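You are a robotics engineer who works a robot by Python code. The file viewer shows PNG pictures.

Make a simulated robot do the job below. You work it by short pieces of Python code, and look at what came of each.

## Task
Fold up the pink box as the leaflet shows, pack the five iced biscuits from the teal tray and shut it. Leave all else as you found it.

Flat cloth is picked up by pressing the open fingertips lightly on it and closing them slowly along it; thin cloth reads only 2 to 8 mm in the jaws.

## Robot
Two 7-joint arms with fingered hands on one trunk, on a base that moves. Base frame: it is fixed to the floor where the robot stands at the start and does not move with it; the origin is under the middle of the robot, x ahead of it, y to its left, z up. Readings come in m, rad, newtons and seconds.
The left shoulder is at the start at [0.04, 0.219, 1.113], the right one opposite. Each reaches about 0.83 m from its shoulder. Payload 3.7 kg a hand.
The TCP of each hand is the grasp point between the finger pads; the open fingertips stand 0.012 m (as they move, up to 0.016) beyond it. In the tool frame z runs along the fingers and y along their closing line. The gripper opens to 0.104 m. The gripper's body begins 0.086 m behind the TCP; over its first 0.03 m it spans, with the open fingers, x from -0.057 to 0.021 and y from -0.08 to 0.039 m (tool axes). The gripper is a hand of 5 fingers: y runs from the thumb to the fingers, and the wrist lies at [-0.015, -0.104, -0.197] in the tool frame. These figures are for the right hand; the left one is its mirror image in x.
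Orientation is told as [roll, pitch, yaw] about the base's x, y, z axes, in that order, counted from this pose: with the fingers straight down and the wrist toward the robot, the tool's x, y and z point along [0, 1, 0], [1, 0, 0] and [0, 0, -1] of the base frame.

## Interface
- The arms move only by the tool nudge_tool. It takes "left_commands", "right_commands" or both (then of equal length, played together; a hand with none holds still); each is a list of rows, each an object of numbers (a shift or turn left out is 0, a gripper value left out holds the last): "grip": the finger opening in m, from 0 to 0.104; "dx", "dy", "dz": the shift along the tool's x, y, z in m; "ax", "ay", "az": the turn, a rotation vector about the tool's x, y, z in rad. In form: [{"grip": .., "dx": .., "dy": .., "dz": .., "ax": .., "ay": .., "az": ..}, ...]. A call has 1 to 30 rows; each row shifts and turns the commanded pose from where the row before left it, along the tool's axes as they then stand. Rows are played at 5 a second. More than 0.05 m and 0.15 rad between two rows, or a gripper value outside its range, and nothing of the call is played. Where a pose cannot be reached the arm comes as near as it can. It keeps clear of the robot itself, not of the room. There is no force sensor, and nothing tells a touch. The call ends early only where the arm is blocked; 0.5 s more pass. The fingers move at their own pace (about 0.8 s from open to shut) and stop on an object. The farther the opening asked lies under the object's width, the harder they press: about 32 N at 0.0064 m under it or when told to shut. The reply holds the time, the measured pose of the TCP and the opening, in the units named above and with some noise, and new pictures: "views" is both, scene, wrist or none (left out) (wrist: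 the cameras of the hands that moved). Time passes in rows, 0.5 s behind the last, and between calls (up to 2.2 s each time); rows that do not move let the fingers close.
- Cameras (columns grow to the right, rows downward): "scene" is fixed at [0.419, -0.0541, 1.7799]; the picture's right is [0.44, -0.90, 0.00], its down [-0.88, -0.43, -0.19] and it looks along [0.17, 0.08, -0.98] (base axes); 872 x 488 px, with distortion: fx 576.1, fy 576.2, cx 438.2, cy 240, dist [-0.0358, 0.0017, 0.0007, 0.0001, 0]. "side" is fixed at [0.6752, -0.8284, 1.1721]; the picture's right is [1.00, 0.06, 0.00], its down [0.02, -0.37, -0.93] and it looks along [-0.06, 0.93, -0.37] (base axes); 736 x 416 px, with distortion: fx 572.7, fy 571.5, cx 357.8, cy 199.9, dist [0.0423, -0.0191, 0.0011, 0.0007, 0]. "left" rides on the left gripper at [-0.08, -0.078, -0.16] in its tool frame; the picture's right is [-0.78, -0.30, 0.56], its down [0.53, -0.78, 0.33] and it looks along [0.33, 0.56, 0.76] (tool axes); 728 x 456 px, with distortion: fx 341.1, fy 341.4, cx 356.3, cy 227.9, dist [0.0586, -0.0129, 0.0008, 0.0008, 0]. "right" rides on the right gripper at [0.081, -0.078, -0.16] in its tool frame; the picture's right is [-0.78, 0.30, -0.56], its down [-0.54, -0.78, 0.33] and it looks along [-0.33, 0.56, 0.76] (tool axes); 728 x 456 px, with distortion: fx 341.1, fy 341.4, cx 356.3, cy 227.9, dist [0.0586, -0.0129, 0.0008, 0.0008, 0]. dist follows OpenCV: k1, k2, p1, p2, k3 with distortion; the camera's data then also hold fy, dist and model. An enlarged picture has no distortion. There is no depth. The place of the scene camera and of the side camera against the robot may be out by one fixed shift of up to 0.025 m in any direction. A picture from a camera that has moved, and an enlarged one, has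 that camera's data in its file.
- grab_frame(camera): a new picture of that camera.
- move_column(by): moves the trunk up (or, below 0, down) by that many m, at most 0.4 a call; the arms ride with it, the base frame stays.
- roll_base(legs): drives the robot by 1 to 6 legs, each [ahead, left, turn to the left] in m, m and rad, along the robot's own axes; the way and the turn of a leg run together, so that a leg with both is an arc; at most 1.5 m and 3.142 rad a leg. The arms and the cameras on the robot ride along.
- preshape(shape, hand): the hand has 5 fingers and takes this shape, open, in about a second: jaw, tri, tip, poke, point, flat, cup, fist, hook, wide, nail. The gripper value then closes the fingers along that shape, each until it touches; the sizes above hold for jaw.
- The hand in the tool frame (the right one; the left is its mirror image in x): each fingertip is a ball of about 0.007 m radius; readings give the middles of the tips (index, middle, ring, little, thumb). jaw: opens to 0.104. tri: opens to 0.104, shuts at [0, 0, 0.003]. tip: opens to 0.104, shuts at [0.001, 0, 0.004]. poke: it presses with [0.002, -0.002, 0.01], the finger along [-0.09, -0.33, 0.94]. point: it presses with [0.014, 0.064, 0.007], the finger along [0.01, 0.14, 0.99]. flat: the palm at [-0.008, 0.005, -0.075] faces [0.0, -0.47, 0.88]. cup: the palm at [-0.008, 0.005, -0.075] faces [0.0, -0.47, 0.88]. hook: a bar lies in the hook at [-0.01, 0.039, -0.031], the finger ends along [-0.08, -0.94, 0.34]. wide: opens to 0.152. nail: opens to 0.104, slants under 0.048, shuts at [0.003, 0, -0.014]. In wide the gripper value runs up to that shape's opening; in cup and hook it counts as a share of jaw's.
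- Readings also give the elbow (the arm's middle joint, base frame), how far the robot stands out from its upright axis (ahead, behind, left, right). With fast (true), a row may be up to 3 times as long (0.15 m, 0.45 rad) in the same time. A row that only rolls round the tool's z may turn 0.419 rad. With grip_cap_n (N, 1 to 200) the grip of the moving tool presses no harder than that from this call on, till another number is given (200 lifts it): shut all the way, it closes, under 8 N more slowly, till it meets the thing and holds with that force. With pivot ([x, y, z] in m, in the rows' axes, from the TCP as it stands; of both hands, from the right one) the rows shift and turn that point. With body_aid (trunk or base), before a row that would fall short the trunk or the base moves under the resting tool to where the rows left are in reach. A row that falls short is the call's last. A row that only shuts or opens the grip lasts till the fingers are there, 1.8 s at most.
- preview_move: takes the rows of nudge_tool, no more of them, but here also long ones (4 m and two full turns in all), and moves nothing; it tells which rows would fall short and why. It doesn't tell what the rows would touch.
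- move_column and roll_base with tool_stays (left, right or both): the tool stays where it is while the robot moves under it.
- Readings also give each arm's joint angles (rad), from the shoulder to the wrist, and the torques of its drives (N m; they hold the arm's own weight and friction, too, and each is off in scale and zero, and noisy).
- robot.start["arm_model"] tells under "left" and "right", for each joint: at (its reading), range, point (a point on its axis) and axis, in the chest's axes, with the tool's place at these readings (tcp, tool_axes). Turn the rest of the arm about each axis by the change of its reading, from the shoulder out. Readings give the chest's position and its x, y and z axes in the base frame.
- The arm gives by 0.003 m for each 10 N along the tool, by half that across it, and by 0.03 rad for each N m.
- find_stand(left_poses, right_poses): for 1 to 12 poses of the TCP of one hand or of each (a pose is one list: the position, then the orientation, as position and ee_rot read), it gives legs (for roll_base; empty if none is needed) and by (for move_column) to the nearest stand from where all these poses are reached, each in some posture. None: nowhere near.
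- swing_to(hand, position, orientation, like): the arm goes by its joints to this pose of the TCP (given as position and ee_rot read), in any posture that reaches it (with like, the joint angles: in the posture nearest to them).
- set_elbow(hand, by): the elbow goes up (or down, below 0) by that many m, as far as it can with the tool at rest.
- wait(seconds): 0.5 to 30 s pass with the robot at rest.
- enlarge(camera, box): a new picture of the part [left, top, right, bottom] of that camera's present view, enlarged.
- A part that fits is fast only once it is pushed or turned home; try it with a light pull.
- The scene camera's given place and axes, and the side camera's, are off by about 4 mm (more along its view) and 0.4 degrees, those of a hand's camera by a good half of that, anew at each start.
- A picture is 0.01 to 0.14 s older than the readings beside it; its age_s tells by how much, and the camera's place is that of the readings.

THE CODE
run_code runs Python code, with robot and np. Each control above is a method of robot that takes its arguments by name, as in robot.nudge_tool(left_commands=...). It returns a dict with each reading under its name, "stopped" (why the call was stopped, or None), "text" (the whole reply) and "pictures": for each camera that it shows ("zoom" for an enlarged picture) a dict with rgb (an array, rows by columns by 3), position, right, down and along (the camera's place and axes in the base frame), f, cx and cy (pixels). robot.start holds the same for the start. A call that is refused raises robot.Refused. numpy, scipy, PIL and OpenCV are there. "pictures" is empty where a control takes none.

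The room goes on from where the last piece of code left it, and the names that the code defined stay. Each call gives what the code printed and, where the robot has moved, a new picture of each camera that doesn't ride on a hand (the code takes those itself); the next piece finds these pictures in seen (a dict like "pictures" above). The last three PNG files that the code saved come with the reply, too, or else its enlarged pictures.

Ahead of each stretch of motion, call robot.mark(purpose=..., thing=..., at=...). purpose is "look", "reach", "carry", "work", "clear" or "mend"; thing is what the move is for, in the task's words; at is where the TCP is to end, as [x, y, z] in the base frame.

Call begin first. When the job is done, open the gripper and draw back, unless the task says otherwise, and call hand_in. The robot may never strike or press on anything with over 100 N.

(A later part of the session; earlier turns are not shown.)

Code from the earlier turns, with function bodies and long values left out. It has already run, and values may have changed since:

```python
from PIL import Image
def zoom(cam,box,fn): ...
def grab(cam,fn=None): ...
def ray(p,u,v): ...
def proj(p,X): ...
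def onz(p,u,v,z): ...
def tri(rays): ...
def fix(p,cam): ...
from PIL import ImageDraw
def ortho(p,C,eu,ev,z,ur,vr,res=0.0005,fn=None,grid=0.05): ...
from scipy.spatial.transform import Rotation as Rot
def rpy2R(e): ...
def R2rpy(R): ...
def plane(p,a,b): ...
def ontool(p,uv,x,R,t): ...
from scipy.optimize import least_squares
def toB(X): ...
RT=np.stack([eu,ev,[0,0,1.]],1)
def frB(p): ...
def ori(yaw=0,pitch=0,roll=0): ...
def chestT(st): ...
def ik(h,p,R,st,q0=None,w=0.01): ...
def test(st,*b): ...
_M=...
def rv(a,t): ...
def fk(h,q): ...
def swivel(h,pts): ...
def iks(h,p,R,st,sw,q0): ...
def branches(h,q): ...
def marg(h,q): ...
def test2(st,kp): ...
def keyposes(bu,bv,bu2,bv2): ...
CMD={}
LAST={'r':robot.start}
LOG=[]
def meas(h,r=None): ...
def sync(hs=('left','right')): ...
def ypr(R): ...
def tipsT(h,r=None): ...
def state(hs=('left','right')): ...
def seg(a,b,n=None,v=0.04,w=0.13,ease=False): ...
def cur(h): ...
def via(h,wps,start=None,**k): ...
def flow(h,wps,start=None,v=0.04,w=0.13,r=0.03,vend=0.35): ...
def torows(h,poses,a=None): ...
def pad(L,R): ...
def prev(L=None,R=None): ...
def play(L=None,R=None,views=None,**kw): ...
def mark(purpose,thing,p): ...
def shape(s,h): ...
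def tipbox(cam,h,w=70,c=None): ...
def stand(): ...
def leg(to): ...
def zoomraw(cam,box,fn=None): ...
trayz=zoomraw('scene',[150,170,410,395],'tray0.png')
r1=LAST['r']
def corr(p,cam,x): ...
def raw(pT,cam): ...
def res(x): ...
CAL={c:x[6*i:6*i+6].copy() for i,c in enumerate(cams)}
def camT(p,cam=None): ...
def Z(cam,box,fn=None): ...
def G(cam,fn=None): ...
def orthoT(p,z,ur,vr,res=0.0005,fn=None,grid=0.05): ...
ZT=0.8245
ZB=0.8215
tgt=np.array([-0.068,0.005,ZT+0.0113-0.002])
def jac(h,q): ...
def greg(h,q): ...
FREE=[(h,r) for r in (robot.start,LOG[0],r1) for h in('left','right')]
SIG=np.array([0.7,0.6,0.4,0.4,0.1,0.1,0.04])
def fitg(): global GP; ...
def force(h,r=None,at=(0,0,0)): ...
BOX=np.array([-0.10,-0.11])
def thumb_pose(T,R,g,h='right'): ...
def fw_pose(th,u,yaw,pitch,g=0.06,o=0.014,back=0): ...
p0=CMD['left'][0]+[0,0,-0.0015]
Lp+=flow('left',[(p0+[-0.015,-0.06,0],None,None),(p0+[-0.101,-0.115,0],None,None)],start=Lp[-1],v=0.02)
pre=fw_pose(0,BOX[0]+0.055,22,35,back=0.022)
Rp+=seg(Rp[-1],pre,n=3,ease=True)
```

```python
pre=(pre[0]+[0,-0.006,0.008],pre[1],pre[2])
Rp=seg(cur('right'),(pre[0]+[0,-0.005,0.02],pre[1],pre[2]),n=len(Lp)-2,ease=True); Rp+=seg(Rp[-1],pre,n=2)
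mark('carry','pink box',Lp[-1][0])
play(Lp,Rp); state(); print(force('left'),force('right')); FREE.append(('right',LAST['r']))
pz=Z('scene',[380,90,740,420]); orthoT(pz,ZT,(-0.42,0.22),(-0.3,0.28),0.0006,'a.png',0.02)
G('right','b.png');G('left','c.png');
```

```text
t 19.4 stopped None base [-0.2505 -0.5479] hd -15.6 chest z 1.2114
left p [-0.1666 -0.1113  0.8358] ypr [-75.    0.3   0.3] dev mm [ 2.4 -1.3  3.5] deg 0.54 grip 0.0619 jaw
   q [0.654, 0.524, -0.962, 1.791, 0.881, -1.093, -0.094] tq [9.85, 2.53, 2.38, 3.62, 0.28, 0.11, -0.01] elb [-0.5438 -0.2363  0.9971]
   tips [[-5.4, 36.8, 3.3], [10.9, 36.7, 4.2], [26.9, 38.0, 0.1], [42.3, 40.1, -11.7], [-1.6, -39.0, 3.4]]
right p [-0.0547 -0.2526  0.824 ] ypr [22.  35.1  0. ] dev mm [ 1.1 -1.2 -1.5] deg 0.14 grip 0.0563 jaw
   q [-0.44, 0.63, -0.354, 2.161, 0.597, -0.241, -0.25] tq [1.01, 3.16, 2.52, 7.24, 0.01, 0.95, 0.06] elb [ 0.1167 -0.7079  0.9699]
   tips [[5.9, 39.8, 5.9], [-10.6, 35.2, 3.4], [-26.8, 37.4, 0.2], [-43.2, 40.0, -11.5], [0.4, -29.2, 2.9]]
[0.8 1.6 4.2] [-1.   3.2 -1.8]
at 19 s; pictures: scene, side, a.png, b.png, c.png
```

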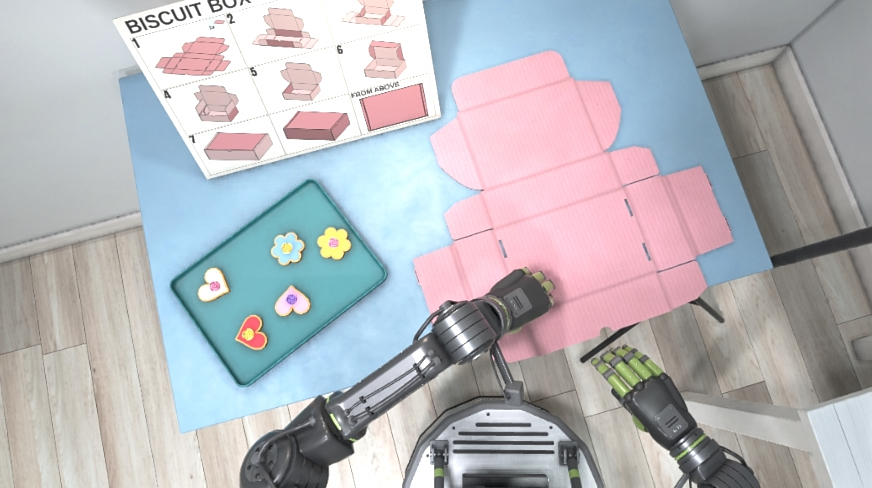

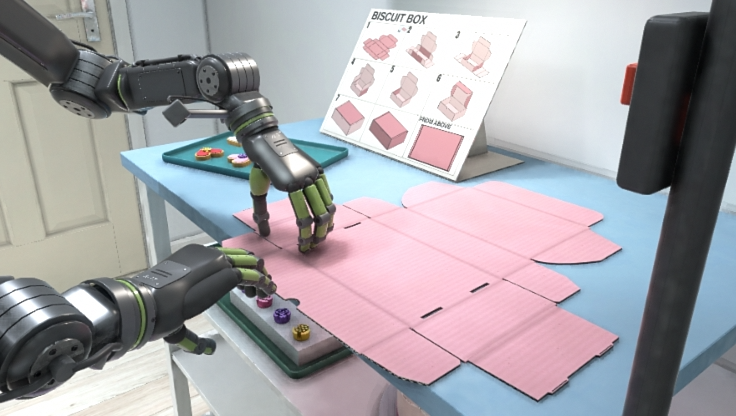

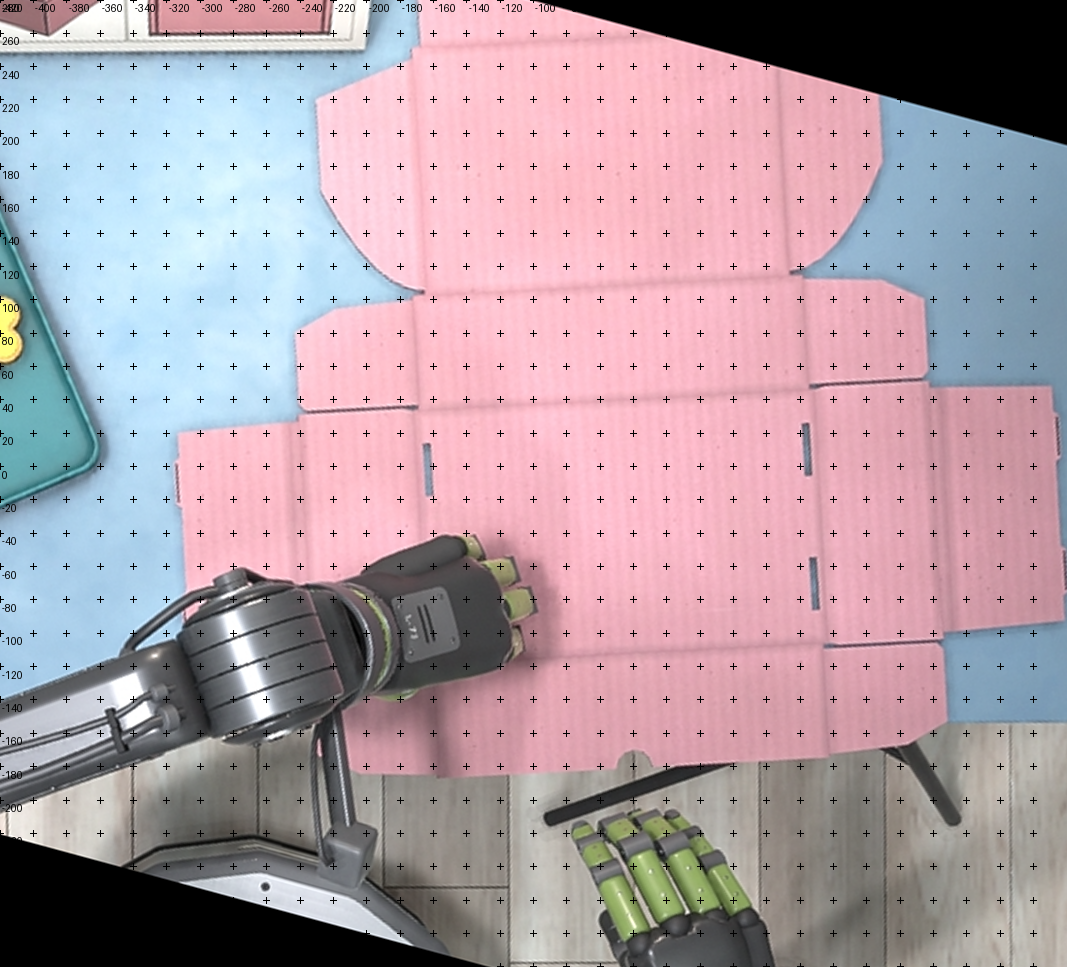

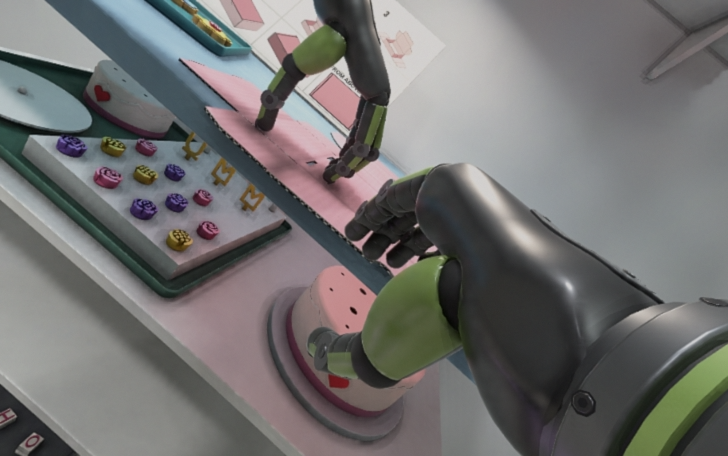

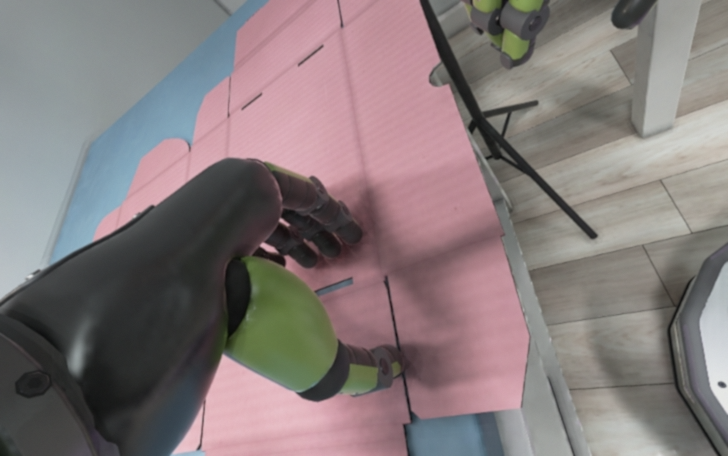

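```python
BOX=[-0.047,-0.036,3.0]
def bR(): return Rot.from_euler('z',BOX[2],degrees=True).as_matrix()
def bp(p): return np.array([BOX[0],BOX[1],ZB])+bR()@np.array(p,float)      # box axes (z over the table top) -> table axes
def ib(p): return (np.array(p,float)-np.array([BOX[0],BOX[1],ZB]))@bR()
def bpose(p,R,g): return (bp(p),bR()@R,g)
def fw_pose(th,u,yaw,pitch,g=0.06,o=0.014,back=0,ty=-0.035):
    R=ori(yaw,pitch); a3=-R[:,2]; ph=np.arctan2(-a3[1],a3[2]); t=np.radians(th)
    H=np.array([-0.076,0.0015]); d=np.array([-np.cos(t),np.sin(t)]); n=np.array([-np.sin(t),-np.cos(t)])
    a=np.array([-np.sin(ph),np.cos(ph)]); m=np.array([-np.cos(ph),-np.sin(ph)])
    if np.pi/2-ph-t>0: T=H+0.069*d+0.0015*n+(0.0075+back)*m-o*a
    else: T=H+(0.069-o)*d+(0.009+back)*n
    return bpose(np.array([u,T[0],T[1]])-R@np.array([0,ty,0.003]),R,g)
hold=bpose([-0.068,0.008,0.8296-ZB],ori(-78,-0.8),0.06)
mark('mend','pink box',hold[0])
c=cur('left')
Lp=flow('left',[(c[0]+[0,0,0.02],None,None),(hold[0]+[0,0,0.022],hold[1],None),(hold[0]+[0,0,0.008],None,None)],r=0.012,v=0.03)
Lp+=via('left',[hold],start=Lp[-1],v=0.004)
pre=fw_pose(0,0.055,18,35,back=0.008)
Rp=seg(cur('right'),(pre[0]+[0,0,0.003],pre[1],pre[2]),n=len(Lp),ease=True)
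print(len(Lp),pre[0])
play(Lp,Rp); state(); print(force('left'),force('right'))
print(ib(tipsT('right')))
Z('side',[180,230,420,366],'a.png'); Z('right',[270,170,450,400],'b.png');
```

```text
8 [ 0.0061 -0.1579  0.8238]
t 21.4 stopped None base [-0.2505 -0.5479] hd -15.6 chest z 1.2114
left p [-0.1133 -0.0316  0.8346] ypr [-75.   -0.2   0.2] dev mm [ 2.1 -0.   5. ] deg 0.65 grip 0.061 jaw
   q [0.836, 0.302, -0.96, 1.346, 0.988, -1.065, -0.297] tq [10.84, 0.66, 1.56, 2.91, -0.02, 0.04, -0.11] elb [-0.4658 -0.203   1.0145]
   tips [[-5.4, 36.8, 3.3], [10.9, 36.7, 4.2], [26.9, 38.0, 0.1], [42.3, 40.1, -11.7], [-1.6, -39.0, 3.4]]
right p [ 0.0082 -0.159   0.8259] ypr [21.  34.8  0.1] dev mm [ 2.1 -1.1 -0.9] deg 0.22 grip 0.0606 jaw
   q [-0.037, 0.749, -0.503, 1.911, 0.808, -0.225, -0.197] tq [6.44, 5.23, 4.2, 5.83, 0.06, 1.09, 0.03] elb [ 0.174  -0.6166  0.9718]
   tips [[6.3, 37.0, 3.8], [-11.1, 36.3, 4.1], [-26.8, 37.4, 0.2], [-43.2, 40.0, -11.5], [0.0, -38.3, 3.6]]
[-0.6  0.1  8.4] [ 0.4 -0.5 -0.1]
[[ 0.0327 -0.0967  0.0224]
 [ 0.0494 -0.0917  0.0217]
 [ 0.0647 -0.0881  0.0255]
 [ 0.0818 -0.0874  0.0366]
 [ 0.0577 -0.1537 -0.0204]]
at 21 s; pictures: scene, side, a.png, b.png
```

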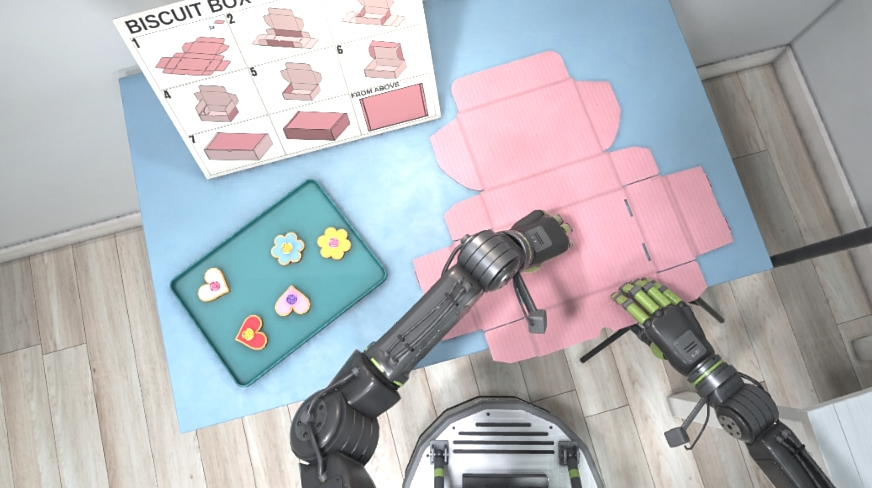

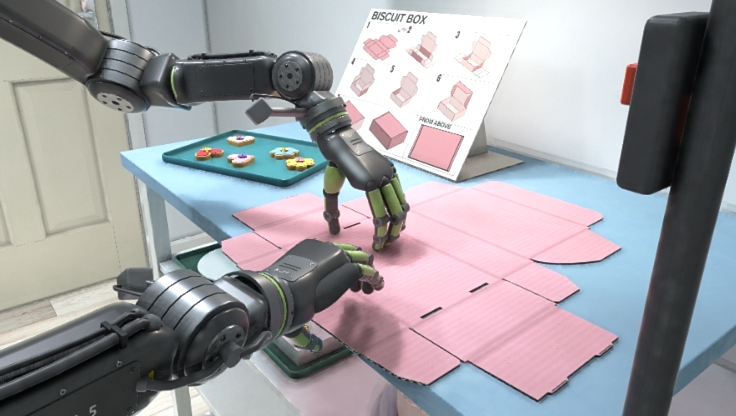

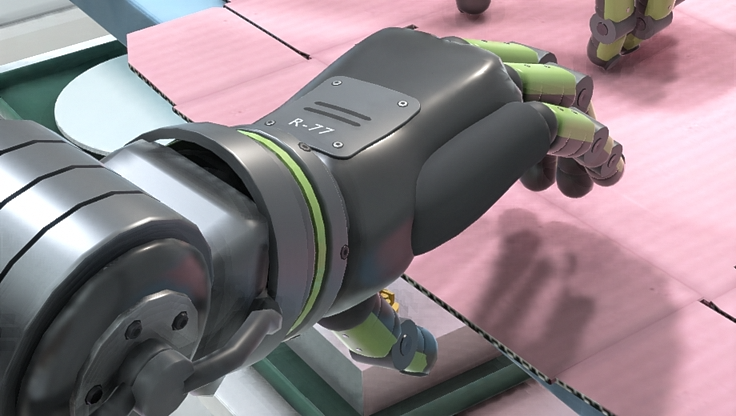

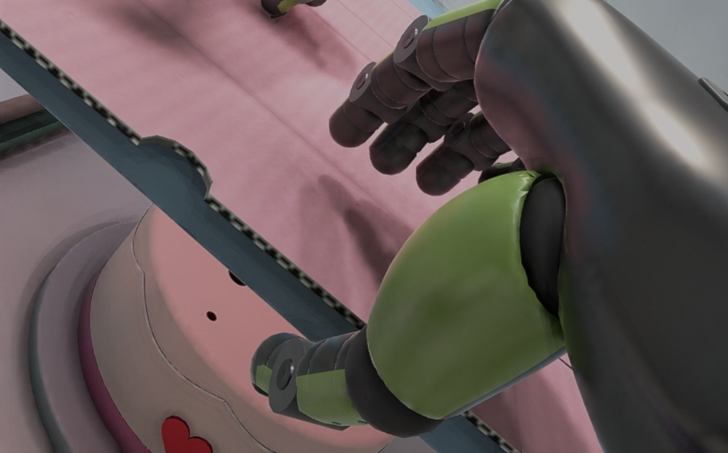

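```python
FREE.append(('right',LAST['r'])); fitg()
def fw_arc(th0,th1,step=7.5,u=0.055):
    out=[]
    for th in np.linspace(th0,th1,int(np.ceil(abs(th1-th0)/step))+1):
        s=min(1,th/80); out.append(fw_pose(th,u,18*(1-s),35*(1-s),ty=-0.038))
    return out
Rp=fw_arc(0,110)
mark('work','front wall of the pink box',Rp[-1][0])
r=prev(None,Rp)
play(None,Rp[:9]); state(); print(force('left'),force('right'))
Z('scene',[440,150,740,380],'a.png'); G('right','b.png');
```

```text
every row is in reach
right fingertips at the last pose, as now bent (base frame): [[0.697, -0.216, 0.875], [0.709, -0.228, 0.875], [0.721, -0.239, 0.879], [0.733, -0.249, 0.891], [0.647, -0.272, 0.876]]
t 23.7 stopped None base [-0.2505 -0.5479] hd -15.6 chest z 1.2129
left p [-0.1134 -0.0296  0.8357] ypr [-74.7  -0.2   0.2] dev mm [1.9 1.9 6.1] deg 0.66 grip 0.0606 jaw
   q [0.836, 0.302, -0.96, 1.346, 0.983, -1.063, -0.29] tq [9.47, 0.51, 0.32, 3.67, 0.27, -0.41, -0.09] elb [-0.4659 -0.2018  1.0179]
   tips [[-7.3, 37.3, 4.3], [10.8, 38.5, 4.1], [26.9, 38.0, 0.1], [42.3, 40.1, -11.7], [0.0, -37.7, 3.0]]
right p [ 0.012  -0.1171  0.8728] ypr [7.7 9.2 0.2] dev mm [ 2.9 -2.5 -2.5] deg 0.31 grip 0.0582 jaw
   q [0.265, 0.405, -0.377, 1.995, 0.419, -1.248, 0.141] tq [11.68, 0.27, 2.9, 7.5, 0.11, 1.72, 0.26] elb [ 0.1115 -0.5089  0.935 ]
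   tips [[6.3, 37.0, 3.8], [-11.1, 36.3, 4.1], [-26.8, 37.4, 0.2], [-43.2, 40.0, -11.5], [-0.6, -36.7, 2.4]]
[-0.2  2.4  9.6] [ 2.3 -1.6 -4. ]
at 24 s; pictures: scene, side, a.png, b.png
```

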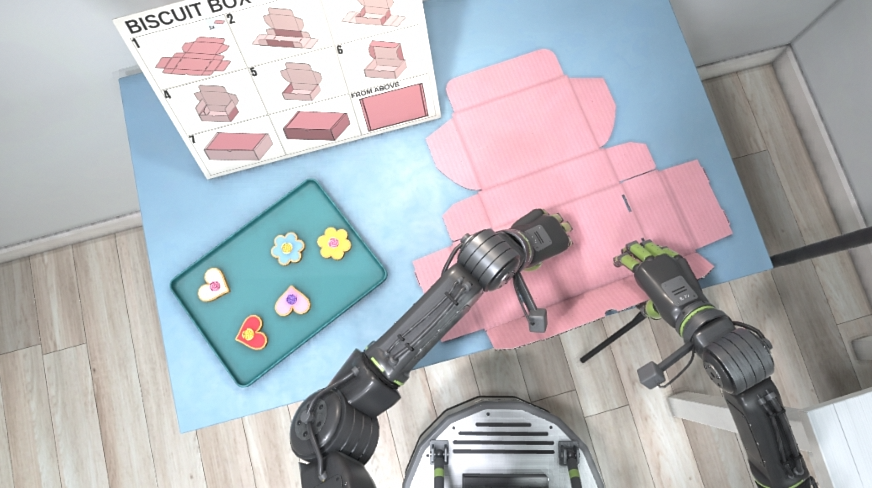

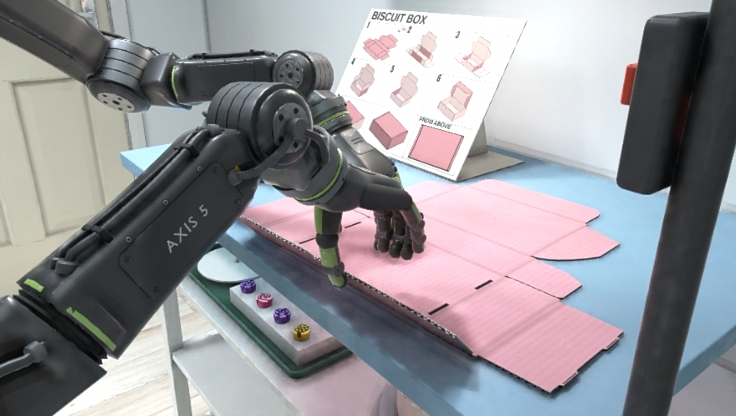

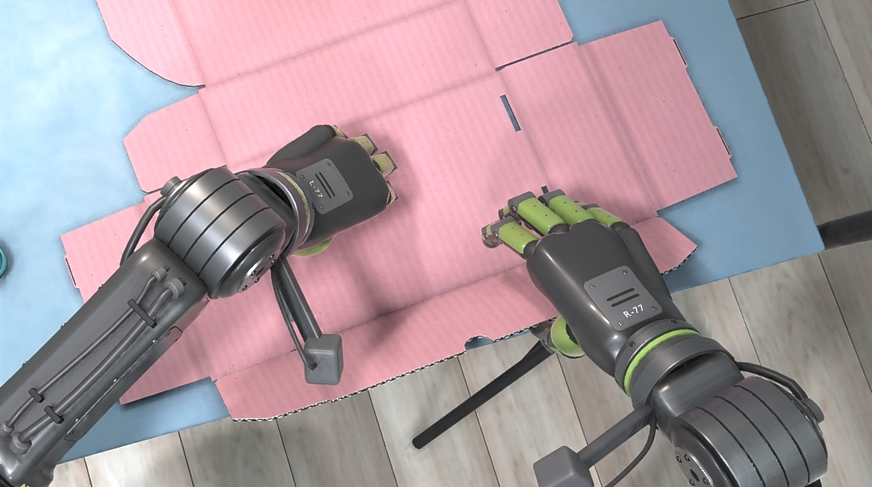

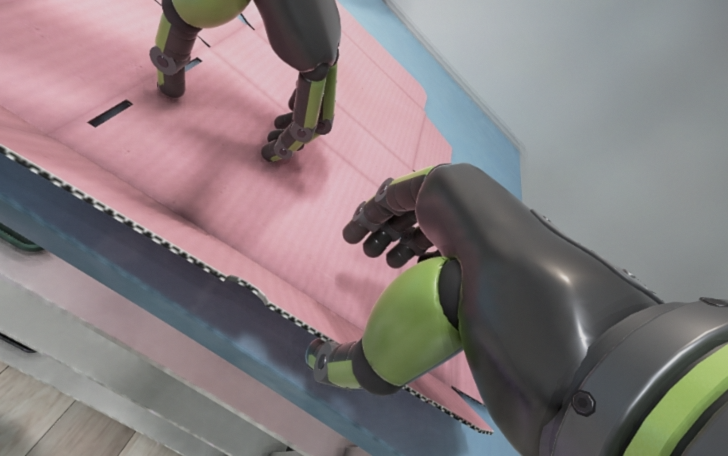

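```python
# wire model: flat coordinates in mm, mid-plane; panel: parent, hinge point, hinge axis (positive = fold up), outline
def mir(P): return [(-a,b) for a,b in P]
PAN={'base':(None,None,None,[(-120,-76),(120,-76),(120,76),(-120,76)]),
'front':('base',(0,-76),(-1,0),[(-117.5,-76),(-117.5,-145),(-11,-145),(-8,-137),(0,-134),(8,-137),(11,-145),(117.5,-145),(117.5,-76)]),
'back':('base',(0,76),(1,0),[(-117.5,76),(-117.5,145),(117.5,145),(117.5,76)]),
'lid':('back',(0,145),(1,0),[(-109,145),(-109,294),(109,294),(109,145)]),
'tuck':('lid',(0,294),(1,0),[(-105,294),(-105,338),(-99,351),(-85,357),(85,357),(99,351),(105,338),(105,294)])}
for s,n in ((1,'R'),(-1,'L')):
    f=(lambda P:P) if s>0 else mir
    PAN['earF'+n]=('front',(s*117,0),(0,-s),f([(117,-79),(185,-79),(189,-83),(189,-127),(165,-139.5),(117,-143)]))
    PAN['earB'+n]=('back',(s*117,0),(0,-s),f([(117,79),(185,79),(189,83),(189,127),(165,139.5),(117,143)]))
    PAN['flap'+n]=('lid',(s*109,0),(0,-s),f([(109,147),(120,150),(131,156),(143,167),(156,186),(169,211),(169,267),(109,287)]))
    PAN['side'+n]=('base',(s*120,0),(0,-s),f([(120,-78),(189,-78),(189,78),(120,78)]))
    PAN['spine'+n]=('side'+n,(s*189,0),(0,-s),f([(189,-73.5),(195.5,-73.5),(195.5,73.5),(189,73.5)]))
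    PAN['inner'+n]=('spine'+n,(s*195.5,0),(0,-s),f([(195.5,-73.5),(263,-70.5),(263,-55),(266,-53),(266,-27),(263,-25),(263,25),(266,27),(266,53),(263,55),(263,70.5),(195.5,73.5)]))
MS={k:0. for k in PAN if k!='base'}; MS.update(u=-47.,v=-36.,z=0.,yaw=3.,rx=0.,ry=0.)
def ptf(n,ms):
    if n=='base': return Rot.from_euler('xyz',[ms['rx'],ms['ry'],ms['yaw']],degrees=True).as_matrix(),np.array([ms['u']/1e3,ms['v']/1e3,ZB+0.0015+ms['z']/1e3])
    par,hp,ax,_=PAN[n]; R,t=ptf(par,ms); hp=np.array([*hp,0])/1e3; Ri=rv(np.array([*ax,0.]),np.radians(ms[n]))
    return R@Ri,t+R@(hp-Ri@hp)
def mpt(n,xy,ms=None,w=0):
    R,t=ptf(n,ms or MS); return t+R@np.array([xy[0],xy[1],w])/1e3
SLOTS=[[(s*112,a*25),(s*116,a*25),(s*116,a*56),(s*112,a*56)] for s in(1,-1) for a in(1,-1)]
def overlay(p,fn,ms=None,only=None,scale=1.5):
    ms=ms or MS; I=Image.fromarray(p['rgb']); I=I.resize((int(I.width*scale),int(I.height*scale)),Image.BICUBIC); d=ImageDraw.Draw(I)
    for n,P in [(n,PAN[n][3]) for n in PAN]+[('base',s) for s in SLOTS]:
        if only and n not in only: continue
        X=np.array([mpt(n,q,ms) for q in P+P[:1]])
        if (((X-p['position'])@p['along'])<0.02).any(): continue
        d.line([tuple((q+0.5)*scale) for q in proj(p,X)],fill=(0,90,255),width=1)
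    I.save(fn)
def fit(ob,free,sig=None):
    """ob: (picture,(col,row),panel,(x,y)[,w])"""
    x0=np.array([MS[k] for k in free])
    def f(x):
        ms=dict(MS); ms.update(zip(free,x)); r=[]
        for o in ob:
            X=mpt(o[2],o[3],ms,o[4] if len(o)>4 else 0); p=o[0]; sc=((X-p['position'])@p['along'])/p['f']*1e3
            r+=list((proj(p,X)[0]-o[1])*sc)
        return np.array(r+list((x-x0)*0.01))
    s=least_squares(f,x0); MS.update(zip(free,[float(v) for v in s.x]))
    print({k:round(MS[k],1) for k in free},'res mm',np.round(np.linalg.norm(s.fun[:2*len(ob)].reshape(-1,2),axis=1),1))
a=Z('scene',[440,150,740,380]); b=Z('side',[380,240,640,400],'b.png'); c=G('right')
MS['front']=40; MS['yaw']=5
overlay(a,'a.png'); overlay(c,'c.png')
```

```text
at 24 s; pictures: b.png, a.png, c.png
```

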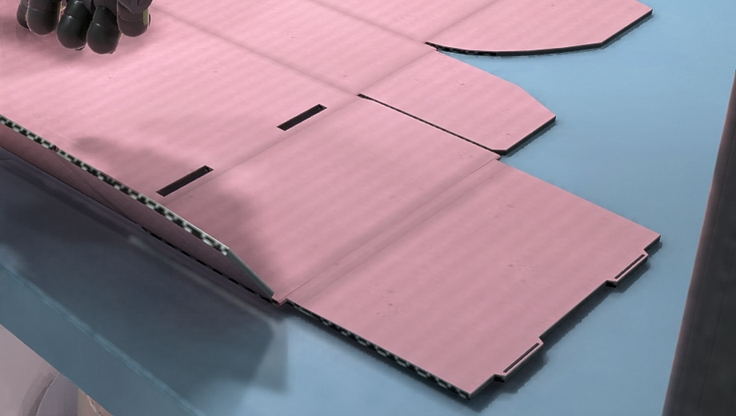

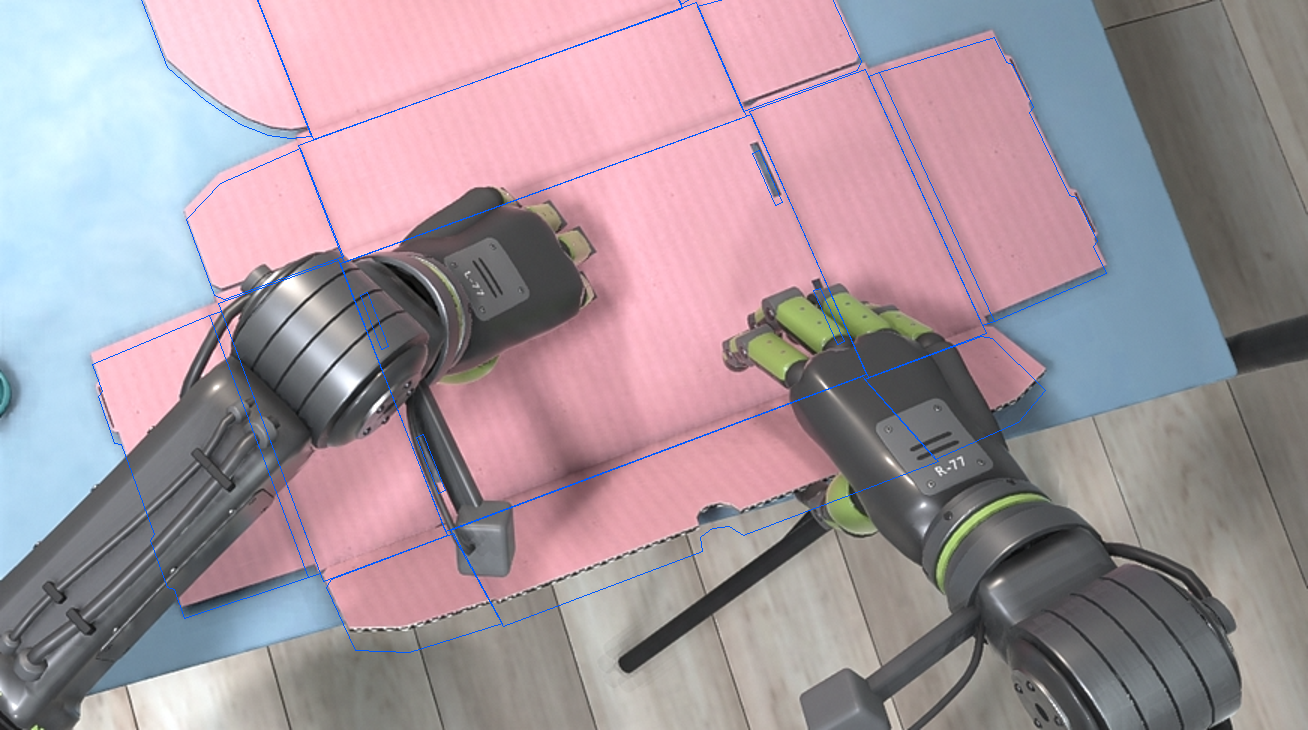

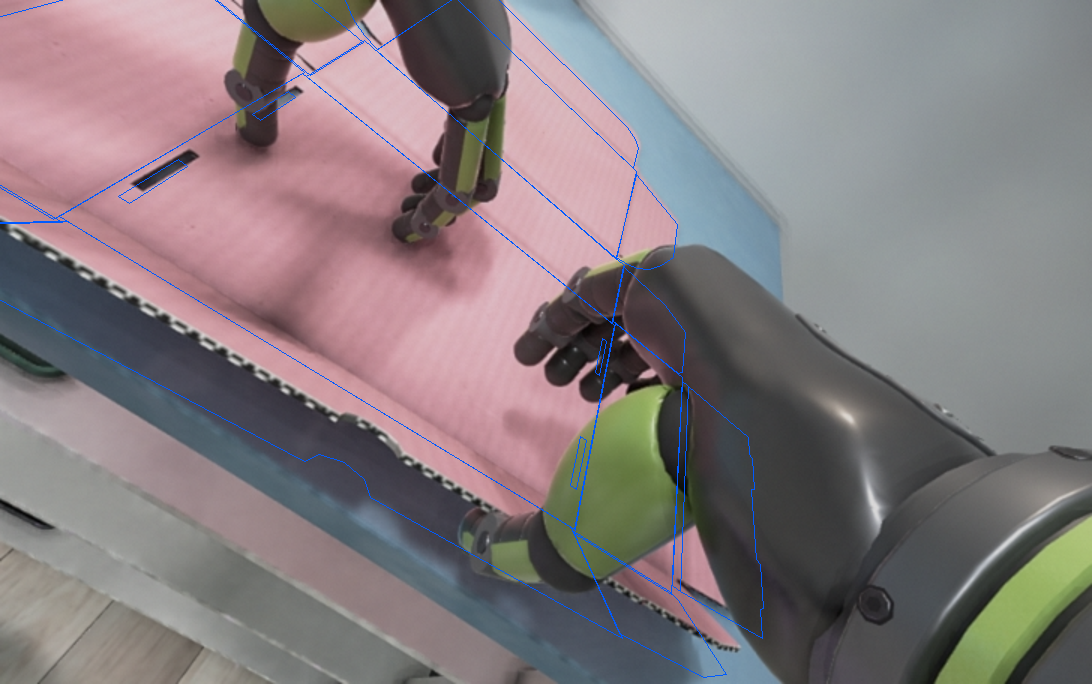

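```python
ob=[(a,(510.5,113),'base',(114,40.5),1.5),(a,(696,247),'earFR',(189,-127),1.5),(a,(737,177),'innerR',(263,-70.5),1.5),(a,(662,20),'innerR',(263,70.5),1.5),(a,(61,235),'innerL',(-263,70.5),1.5),(a,(121,404),'innerL',(-263,-70.5),1.5),(a,(235,419),'earFL',(-189,-127),1.5),
(b,(302,117),'base',(114,40.5),1.5),(b,(185,180),'base',(114,-40.5),1.5),(b,(470,393),'innerR',(263,-70.5),1.5),(b,(661,235),'innerR',(263,70.5),1.5),(b,(228,248),'earFR',(189,-127),1.5),
(c,(110,113.5),'base',(-114,-40.5),1.5),(c,(493,432),'earFR',(189,-127),1.5)]
fit(ob,['u','v','z','yaw','rx','ry','front','sideR','sideL'])
print(ib(tipsT('right'))[4])
```

```text
{'u': -47.0, 'v': -31.9, 'z': 1.2, 'yaw': 4.8, 'rx': -0.9, 'ry': 0.1, 'front': 46.8, 'sideR': 0.2, 'sideL': 2.5} res mm [0.1 0.5 0.6 0.2 1.3 0.8 1.7 0.5 0.6 0.6 0.4 0.6 0.5 0.8]
[ 0.0581 -0.1198  0.0431]
at 24 s; pictures: none, as the robot has not moved
```

```python
def setbox(): BOX[:]=[MS['u']/1e3,MS['v']/1e3,MS['yaw']]
setbox()
c=cur('left'); Lp=via('left',[(c[0]+[0,0,-0.005],None,None)],n=2)
Rp=[cur('right')]+[fw_pose(th,0.055-0.01*min(1,(th-50)/30),18*(1-min(1,th/80)),35*(1-min(1,th/80)),o=0.016,back=-0.002,ty=-0.037) for th in np.linspace(55,112,9)]
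mark('work','front wall of the pink box',Rp[-1][0])
play(Lp,Rp); state(); print(force('left'),force('right'))
a=Z('scene',[440,150,740,380]); b=Z('side',[330,220,640,400]); c=G('right')
MS['front']=108
overlay(a,'a.png'); overlay(b,'b.png'); overlay(c,'c.png')
```

```text
t 26.2 stopped None base [-0.2505 -0.5479] hd -15.6 chest z 1.2131
left p [-0.1119 -0.03    0.8344] ypr [-75.    0.2   0.3] dev mm [3.4 1.5 9.8] deg 1.07 grip 0.0595 jaw
   q [0.833, 0.3, -0.958, 1.342, 0.986, -1.052, -0.302] tq [7.71, 1.71, -0.27, 2.08, -0.2, -0.75, 0.0] elb [-0.4642 -0.2028  1.0139]
   tips [[-5.2, 37.3, 3.9], [11.1, 36.8, 4.1], [26.9, 38.0, 0.1], [42.3, 40.1, -11.7], [-1.1, -38.5, 3.1]]
right p [ 0.0026 -0.0555  0.878 ] ypr [ 4.8 -0.5 -0.1] dev mm [ 2.6 -1.9  0.2] deg 0.46 grip 0.0614 jaw
   q [0.55, 0.258, -0.466, 1.682, 0.391, -1.415, 0.166] tq [13.67, -0.88, 2.83, 6.35, 0.21, 1.44, 0.21] elb [ 0.0871 -0.4196  0.9576]
   tips [[6.3, 37.0, 3.8], [-11.1, 36.3, 4.1], [-26.8, 37.4, 0.2], [-43.2, 40.0, -11.5], [-0.9, -38.1, 3.0]]
[ 0.2  1.5 13.2] [ 2.4 -2.6 -0.9]
at 26 s; pictures: scene, side, a.png, b.png, c.png
```

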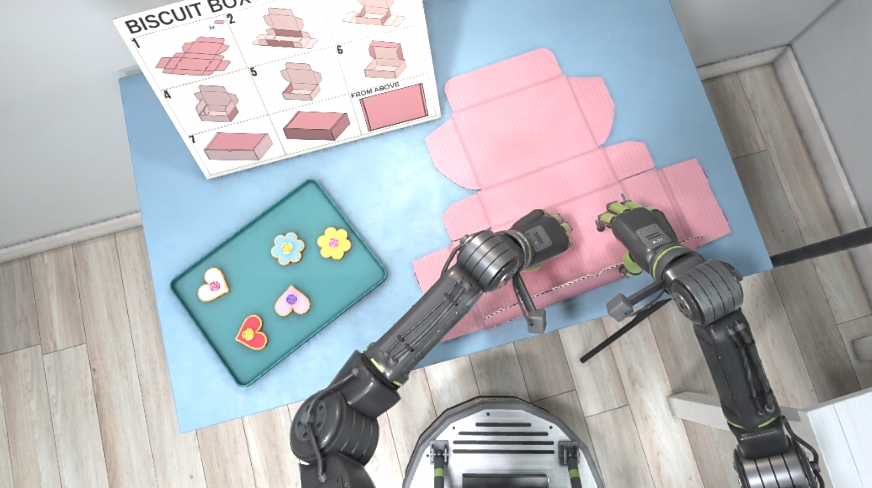

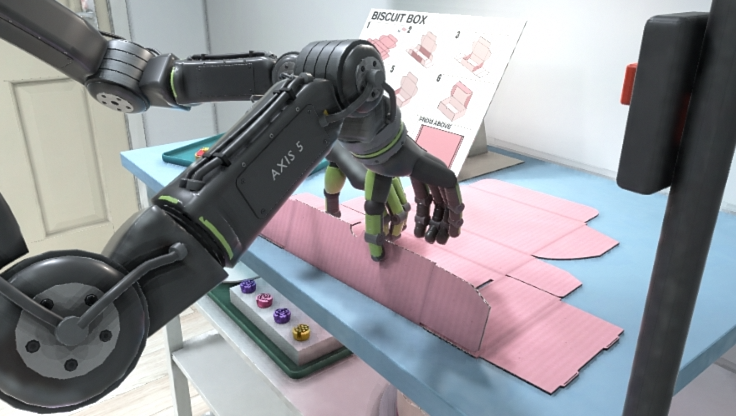

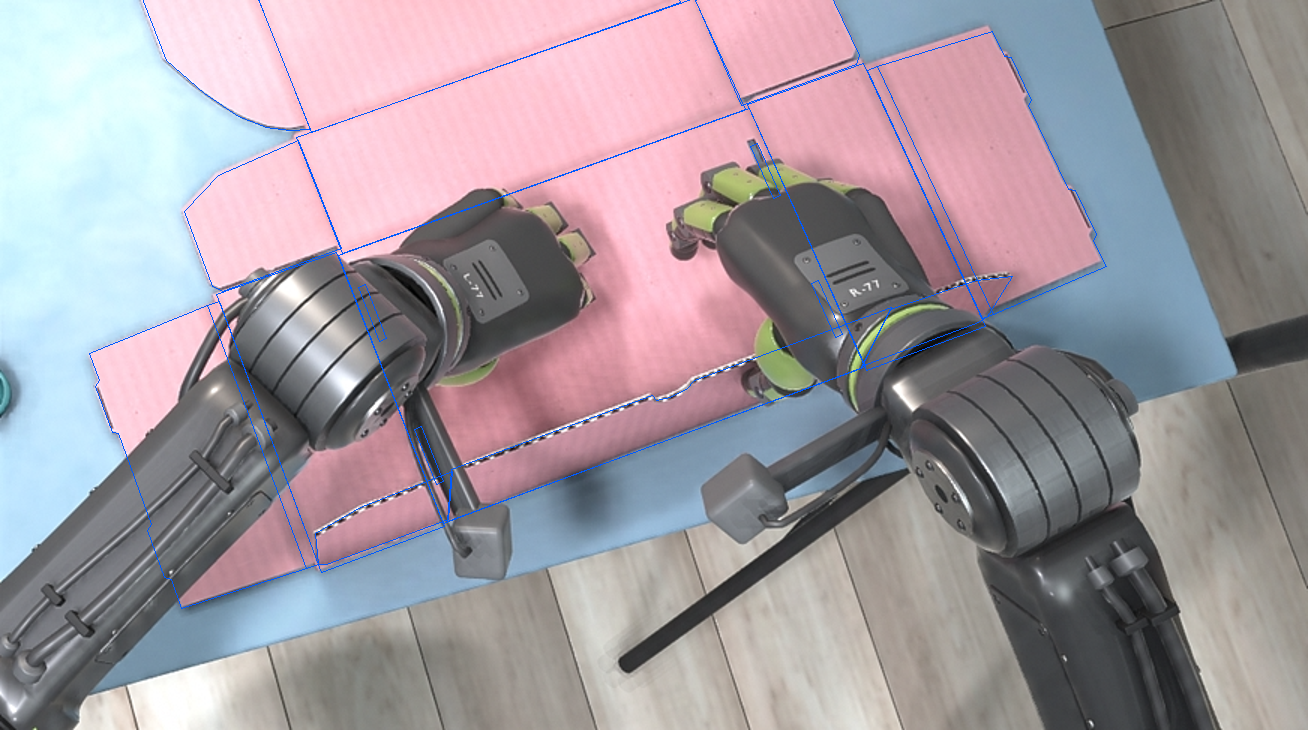

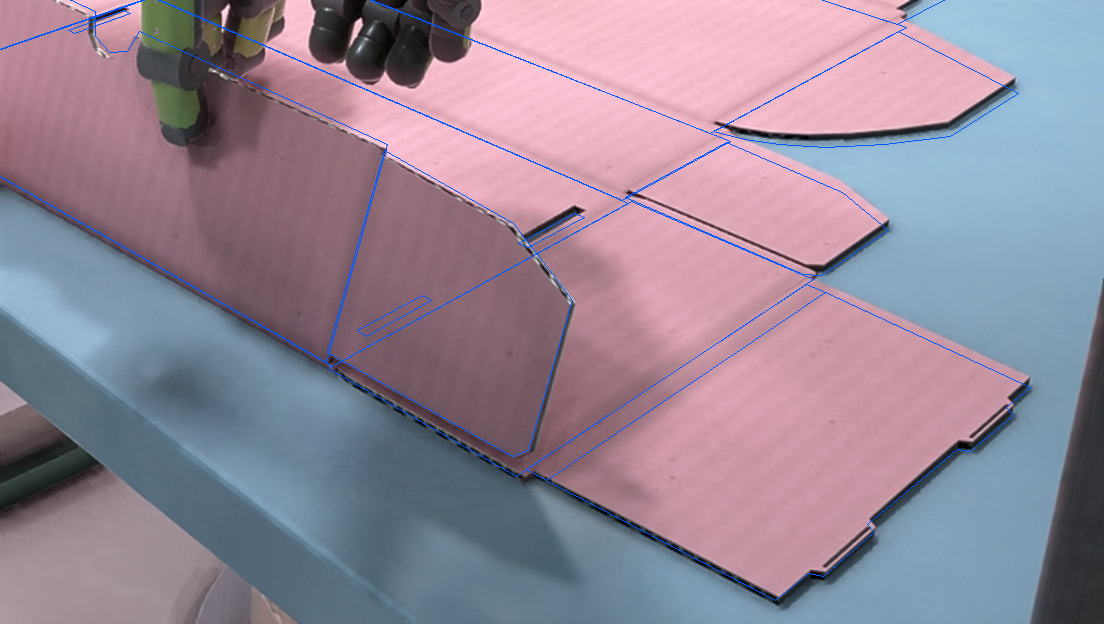

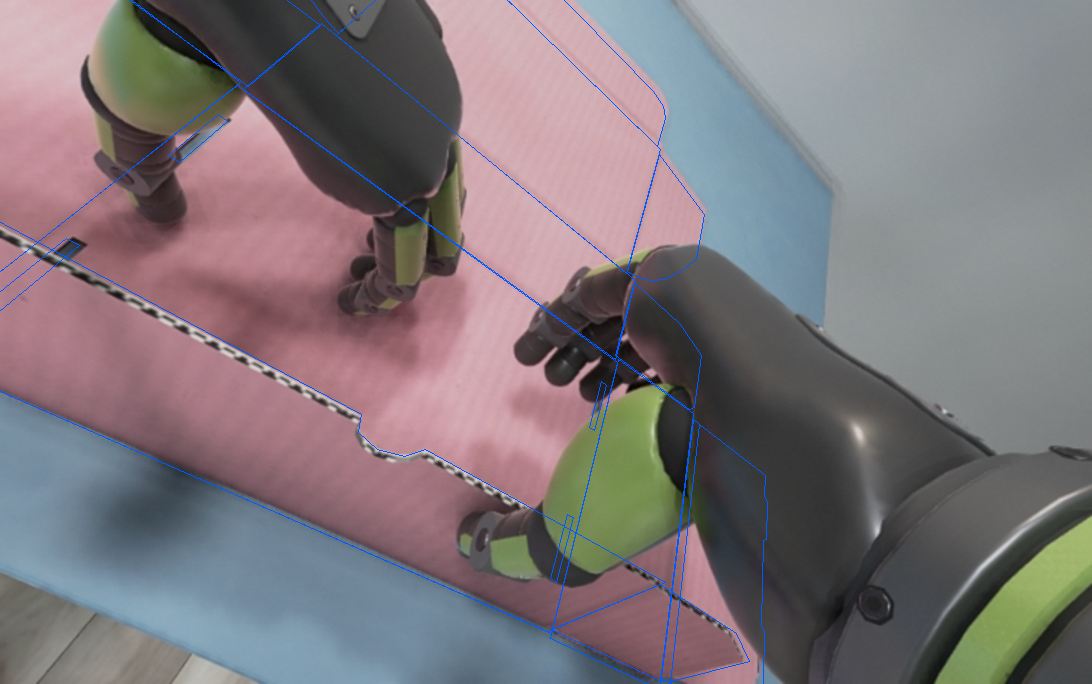

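```python
MS.update(z=0,rx=0,ry=0,sideL=0,sideR=0)
tg=bpose([0.042,-0.076,0.053],ori(0,0),0.06)
mark('reach','front wall of the pink box',tg[0])
play(None,seg(cur('right'),tg,n=4,ease=True)); state(['right']); print(force('right'))
a=Z('scene',[440,150,740,380],'a.png'); b=Z('side',[330,220,640,400],'b.png'); c=G('right','c.png')
```

```text
t 28.2 stopped None base [-0.2504 -0.5478] hd -15.7 chest z 1.212
right p [ 0.004  -0.1035  0.8717] ypr [ 4.8 -0.3  0.1] dev mm [ 2.7  0.5 -2.8] deg 0.29 grip 0.06 jaw
   q [0.415, 0.332, -0.445, 1.88, 0.391, -1.45, 0.204] tq [11.21, 1.21, 3.12, 5.85, -0.23, 0.72, 0.06] elb [ 0.0991 -0.4628  0.9435]
   tips [[6.3, 37.0, 3.8], [-11.1, 36.3, 4.1], [-26.8, 37.4, 0.2], [-43.2, 40.0, -11.5], [-0.2, -39.1, 2.8]]
[-0.3  0.6 -1.2]
at 28 s; pictures: scene, side, a.png, b.png, c.png
```

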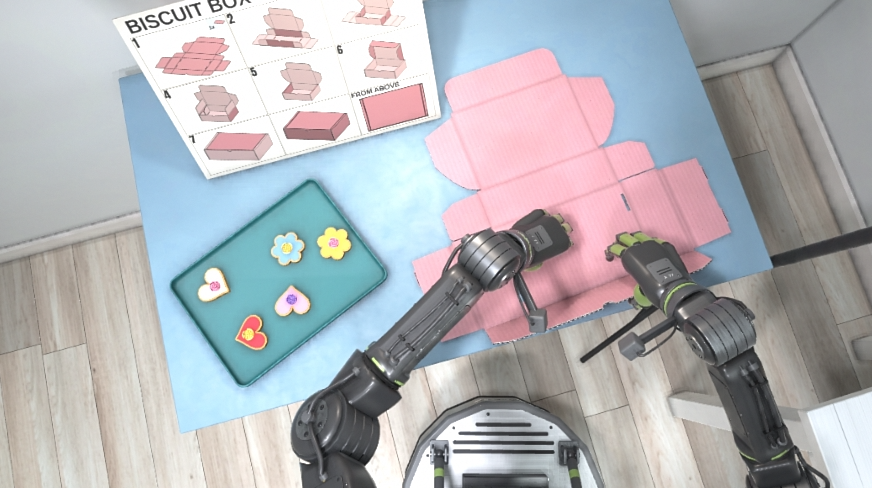

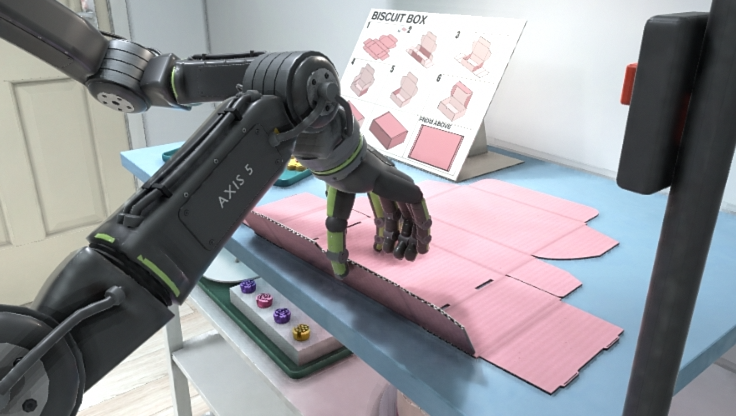

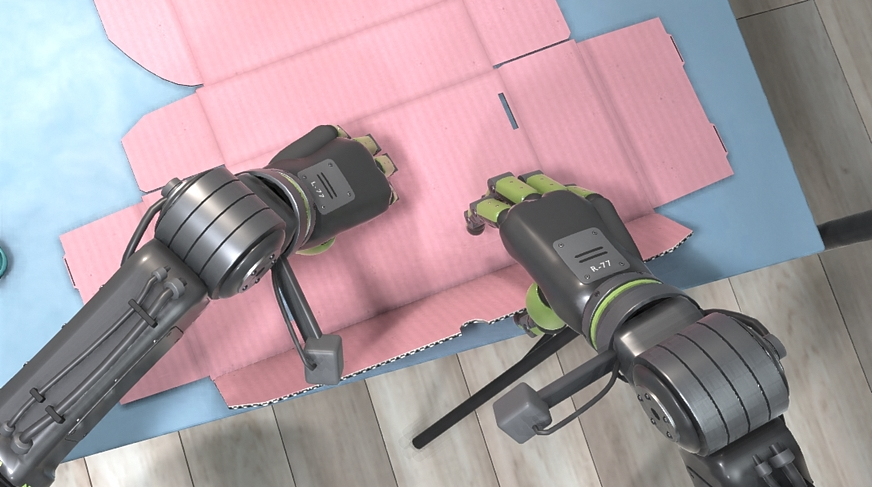

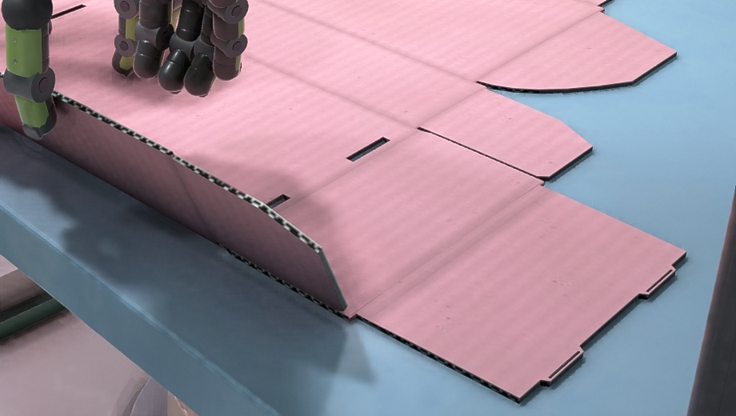

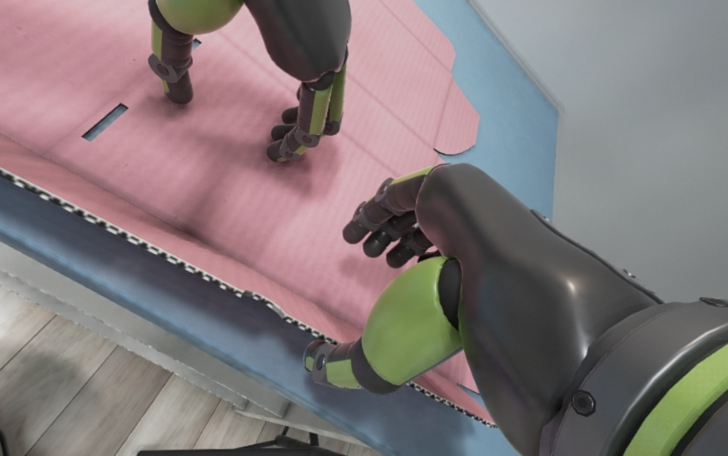

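```python
ob=[(a,(507.5,110.5),'base',(114,40.5),1.5),(a,(692,231),'earFR',(189,-127),0),(a,(733,174),'innerR',(263,-70.5),1.5),(a,(659,18),'innerR',(263,70.5),1.5),(a,(60,235),'innerL',(-263,70.5),1.5),(a,(121,404),'innerL',(-263,-70.5),1.5),(a,(229,407),'earFL',(-189,-127),0),
(b,(368,148.5),'base',(114,40.5),1.5),(b,(519,399),'innerR',(263,-70.5),1.5),(b,(686,252),'innerR',(263,70.5),1.5),(b,(319,249),'earFR',(189,-127),0),
(c,(105,122.5),'base',(-114,-40.5),1.5)]
fit(ob,['u','v','yaw','front']); setbox()
T=tipsT('right')[4]; R,t=ptf('front',MS); print('thumb in wall axes',R.T@(T-t))
Z('right',[270,290,400,400],'a.png'); Z('side',[300,220,400,290],'b.png');
```

```text
{'u': -47.6, 'v': -30.1, 'yaw': 5.1, 'front': 61.3} res mm [0.8 0.8 1.3 1.  1.3 0.9 0.5 0.8 0.5 1.  0.8 1.7]
thumb in wall axes [ 0.0449 -0.136  -0.0137]
at 28 s; pictures: a.png, b.png
```

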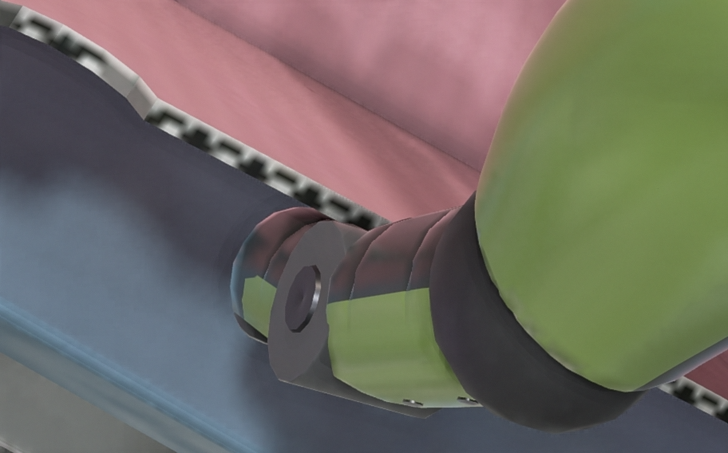

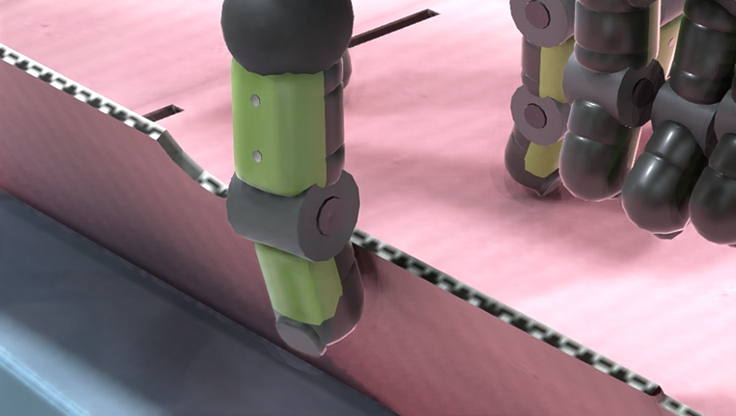

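```python
Rp=[fw_pose(th,0.042,0,0,o=0.016,back=-0.002,ty=-0.038) for th in (70,84,98,110,121,131,138,140)]
mark('work','front wall of the pink box',Rp[-1][0])
play(None,Rp); state(); print(force('left'),force('right'))
a=Z('scene',[440,150,740,380],'a.png'); b=Z('side',[330,220,640,400],'b.png'); c=G('right','c.png')
```

```text
t 30.6 stopped None base [-0.2505 -0.5479] hd -15.7 chest z 1.2116
left p [-0.1127 -0.0302  0.8349] ypr [-74.9   0.1   0.3] dev mm [ 2.6  1.3 10.3] deg 0.96 grip 0.0603 jaw
   q [0.834, 0.298, -0.958, 1.337, 0.988, -1.054, -0.302] tq [7.94, 0.67, -0.69, 1.28, -0.15, -0.8, -0.13] elb [-0.4637 -0.203   1.0148]
   tips [[-5.6, 38.6, 4.0], [13.0, 37.5, 4.0], [26.9, 38.0, 0.1], [42.3, 40.1, -11.7], [-0.2, -36.7, 3.2]]
right p [-0.0032 -0.0311  0.8654] ypr [ 4.9 -0.3  0. ] dev mm [ 2.3 -2.8 -0. ] deg 0.38 grip 0.0605 jaw
   q [0.599, 0.213, -0.489, 1.543, 0.375, -1.344, 0.147] tq [15.47, -1.66, 2.94, 5.45, -0.23, 1.72, 0.1] elb [ 0.0775 -0.403   0.9661]
   tips [[6.3, 37.0, 3.8], [-11.1, 36.3, 4.1], [-26.8, 37.4, 0.2], [-43.2, 40.0, -11.5], [-0.2, -39.1, 2.8]]
[-0.5  1.2 15. ] [ 0.9 -5.9  1.5]
at 31 s; pictures: scene, side, a.png, b.png, c.png
```

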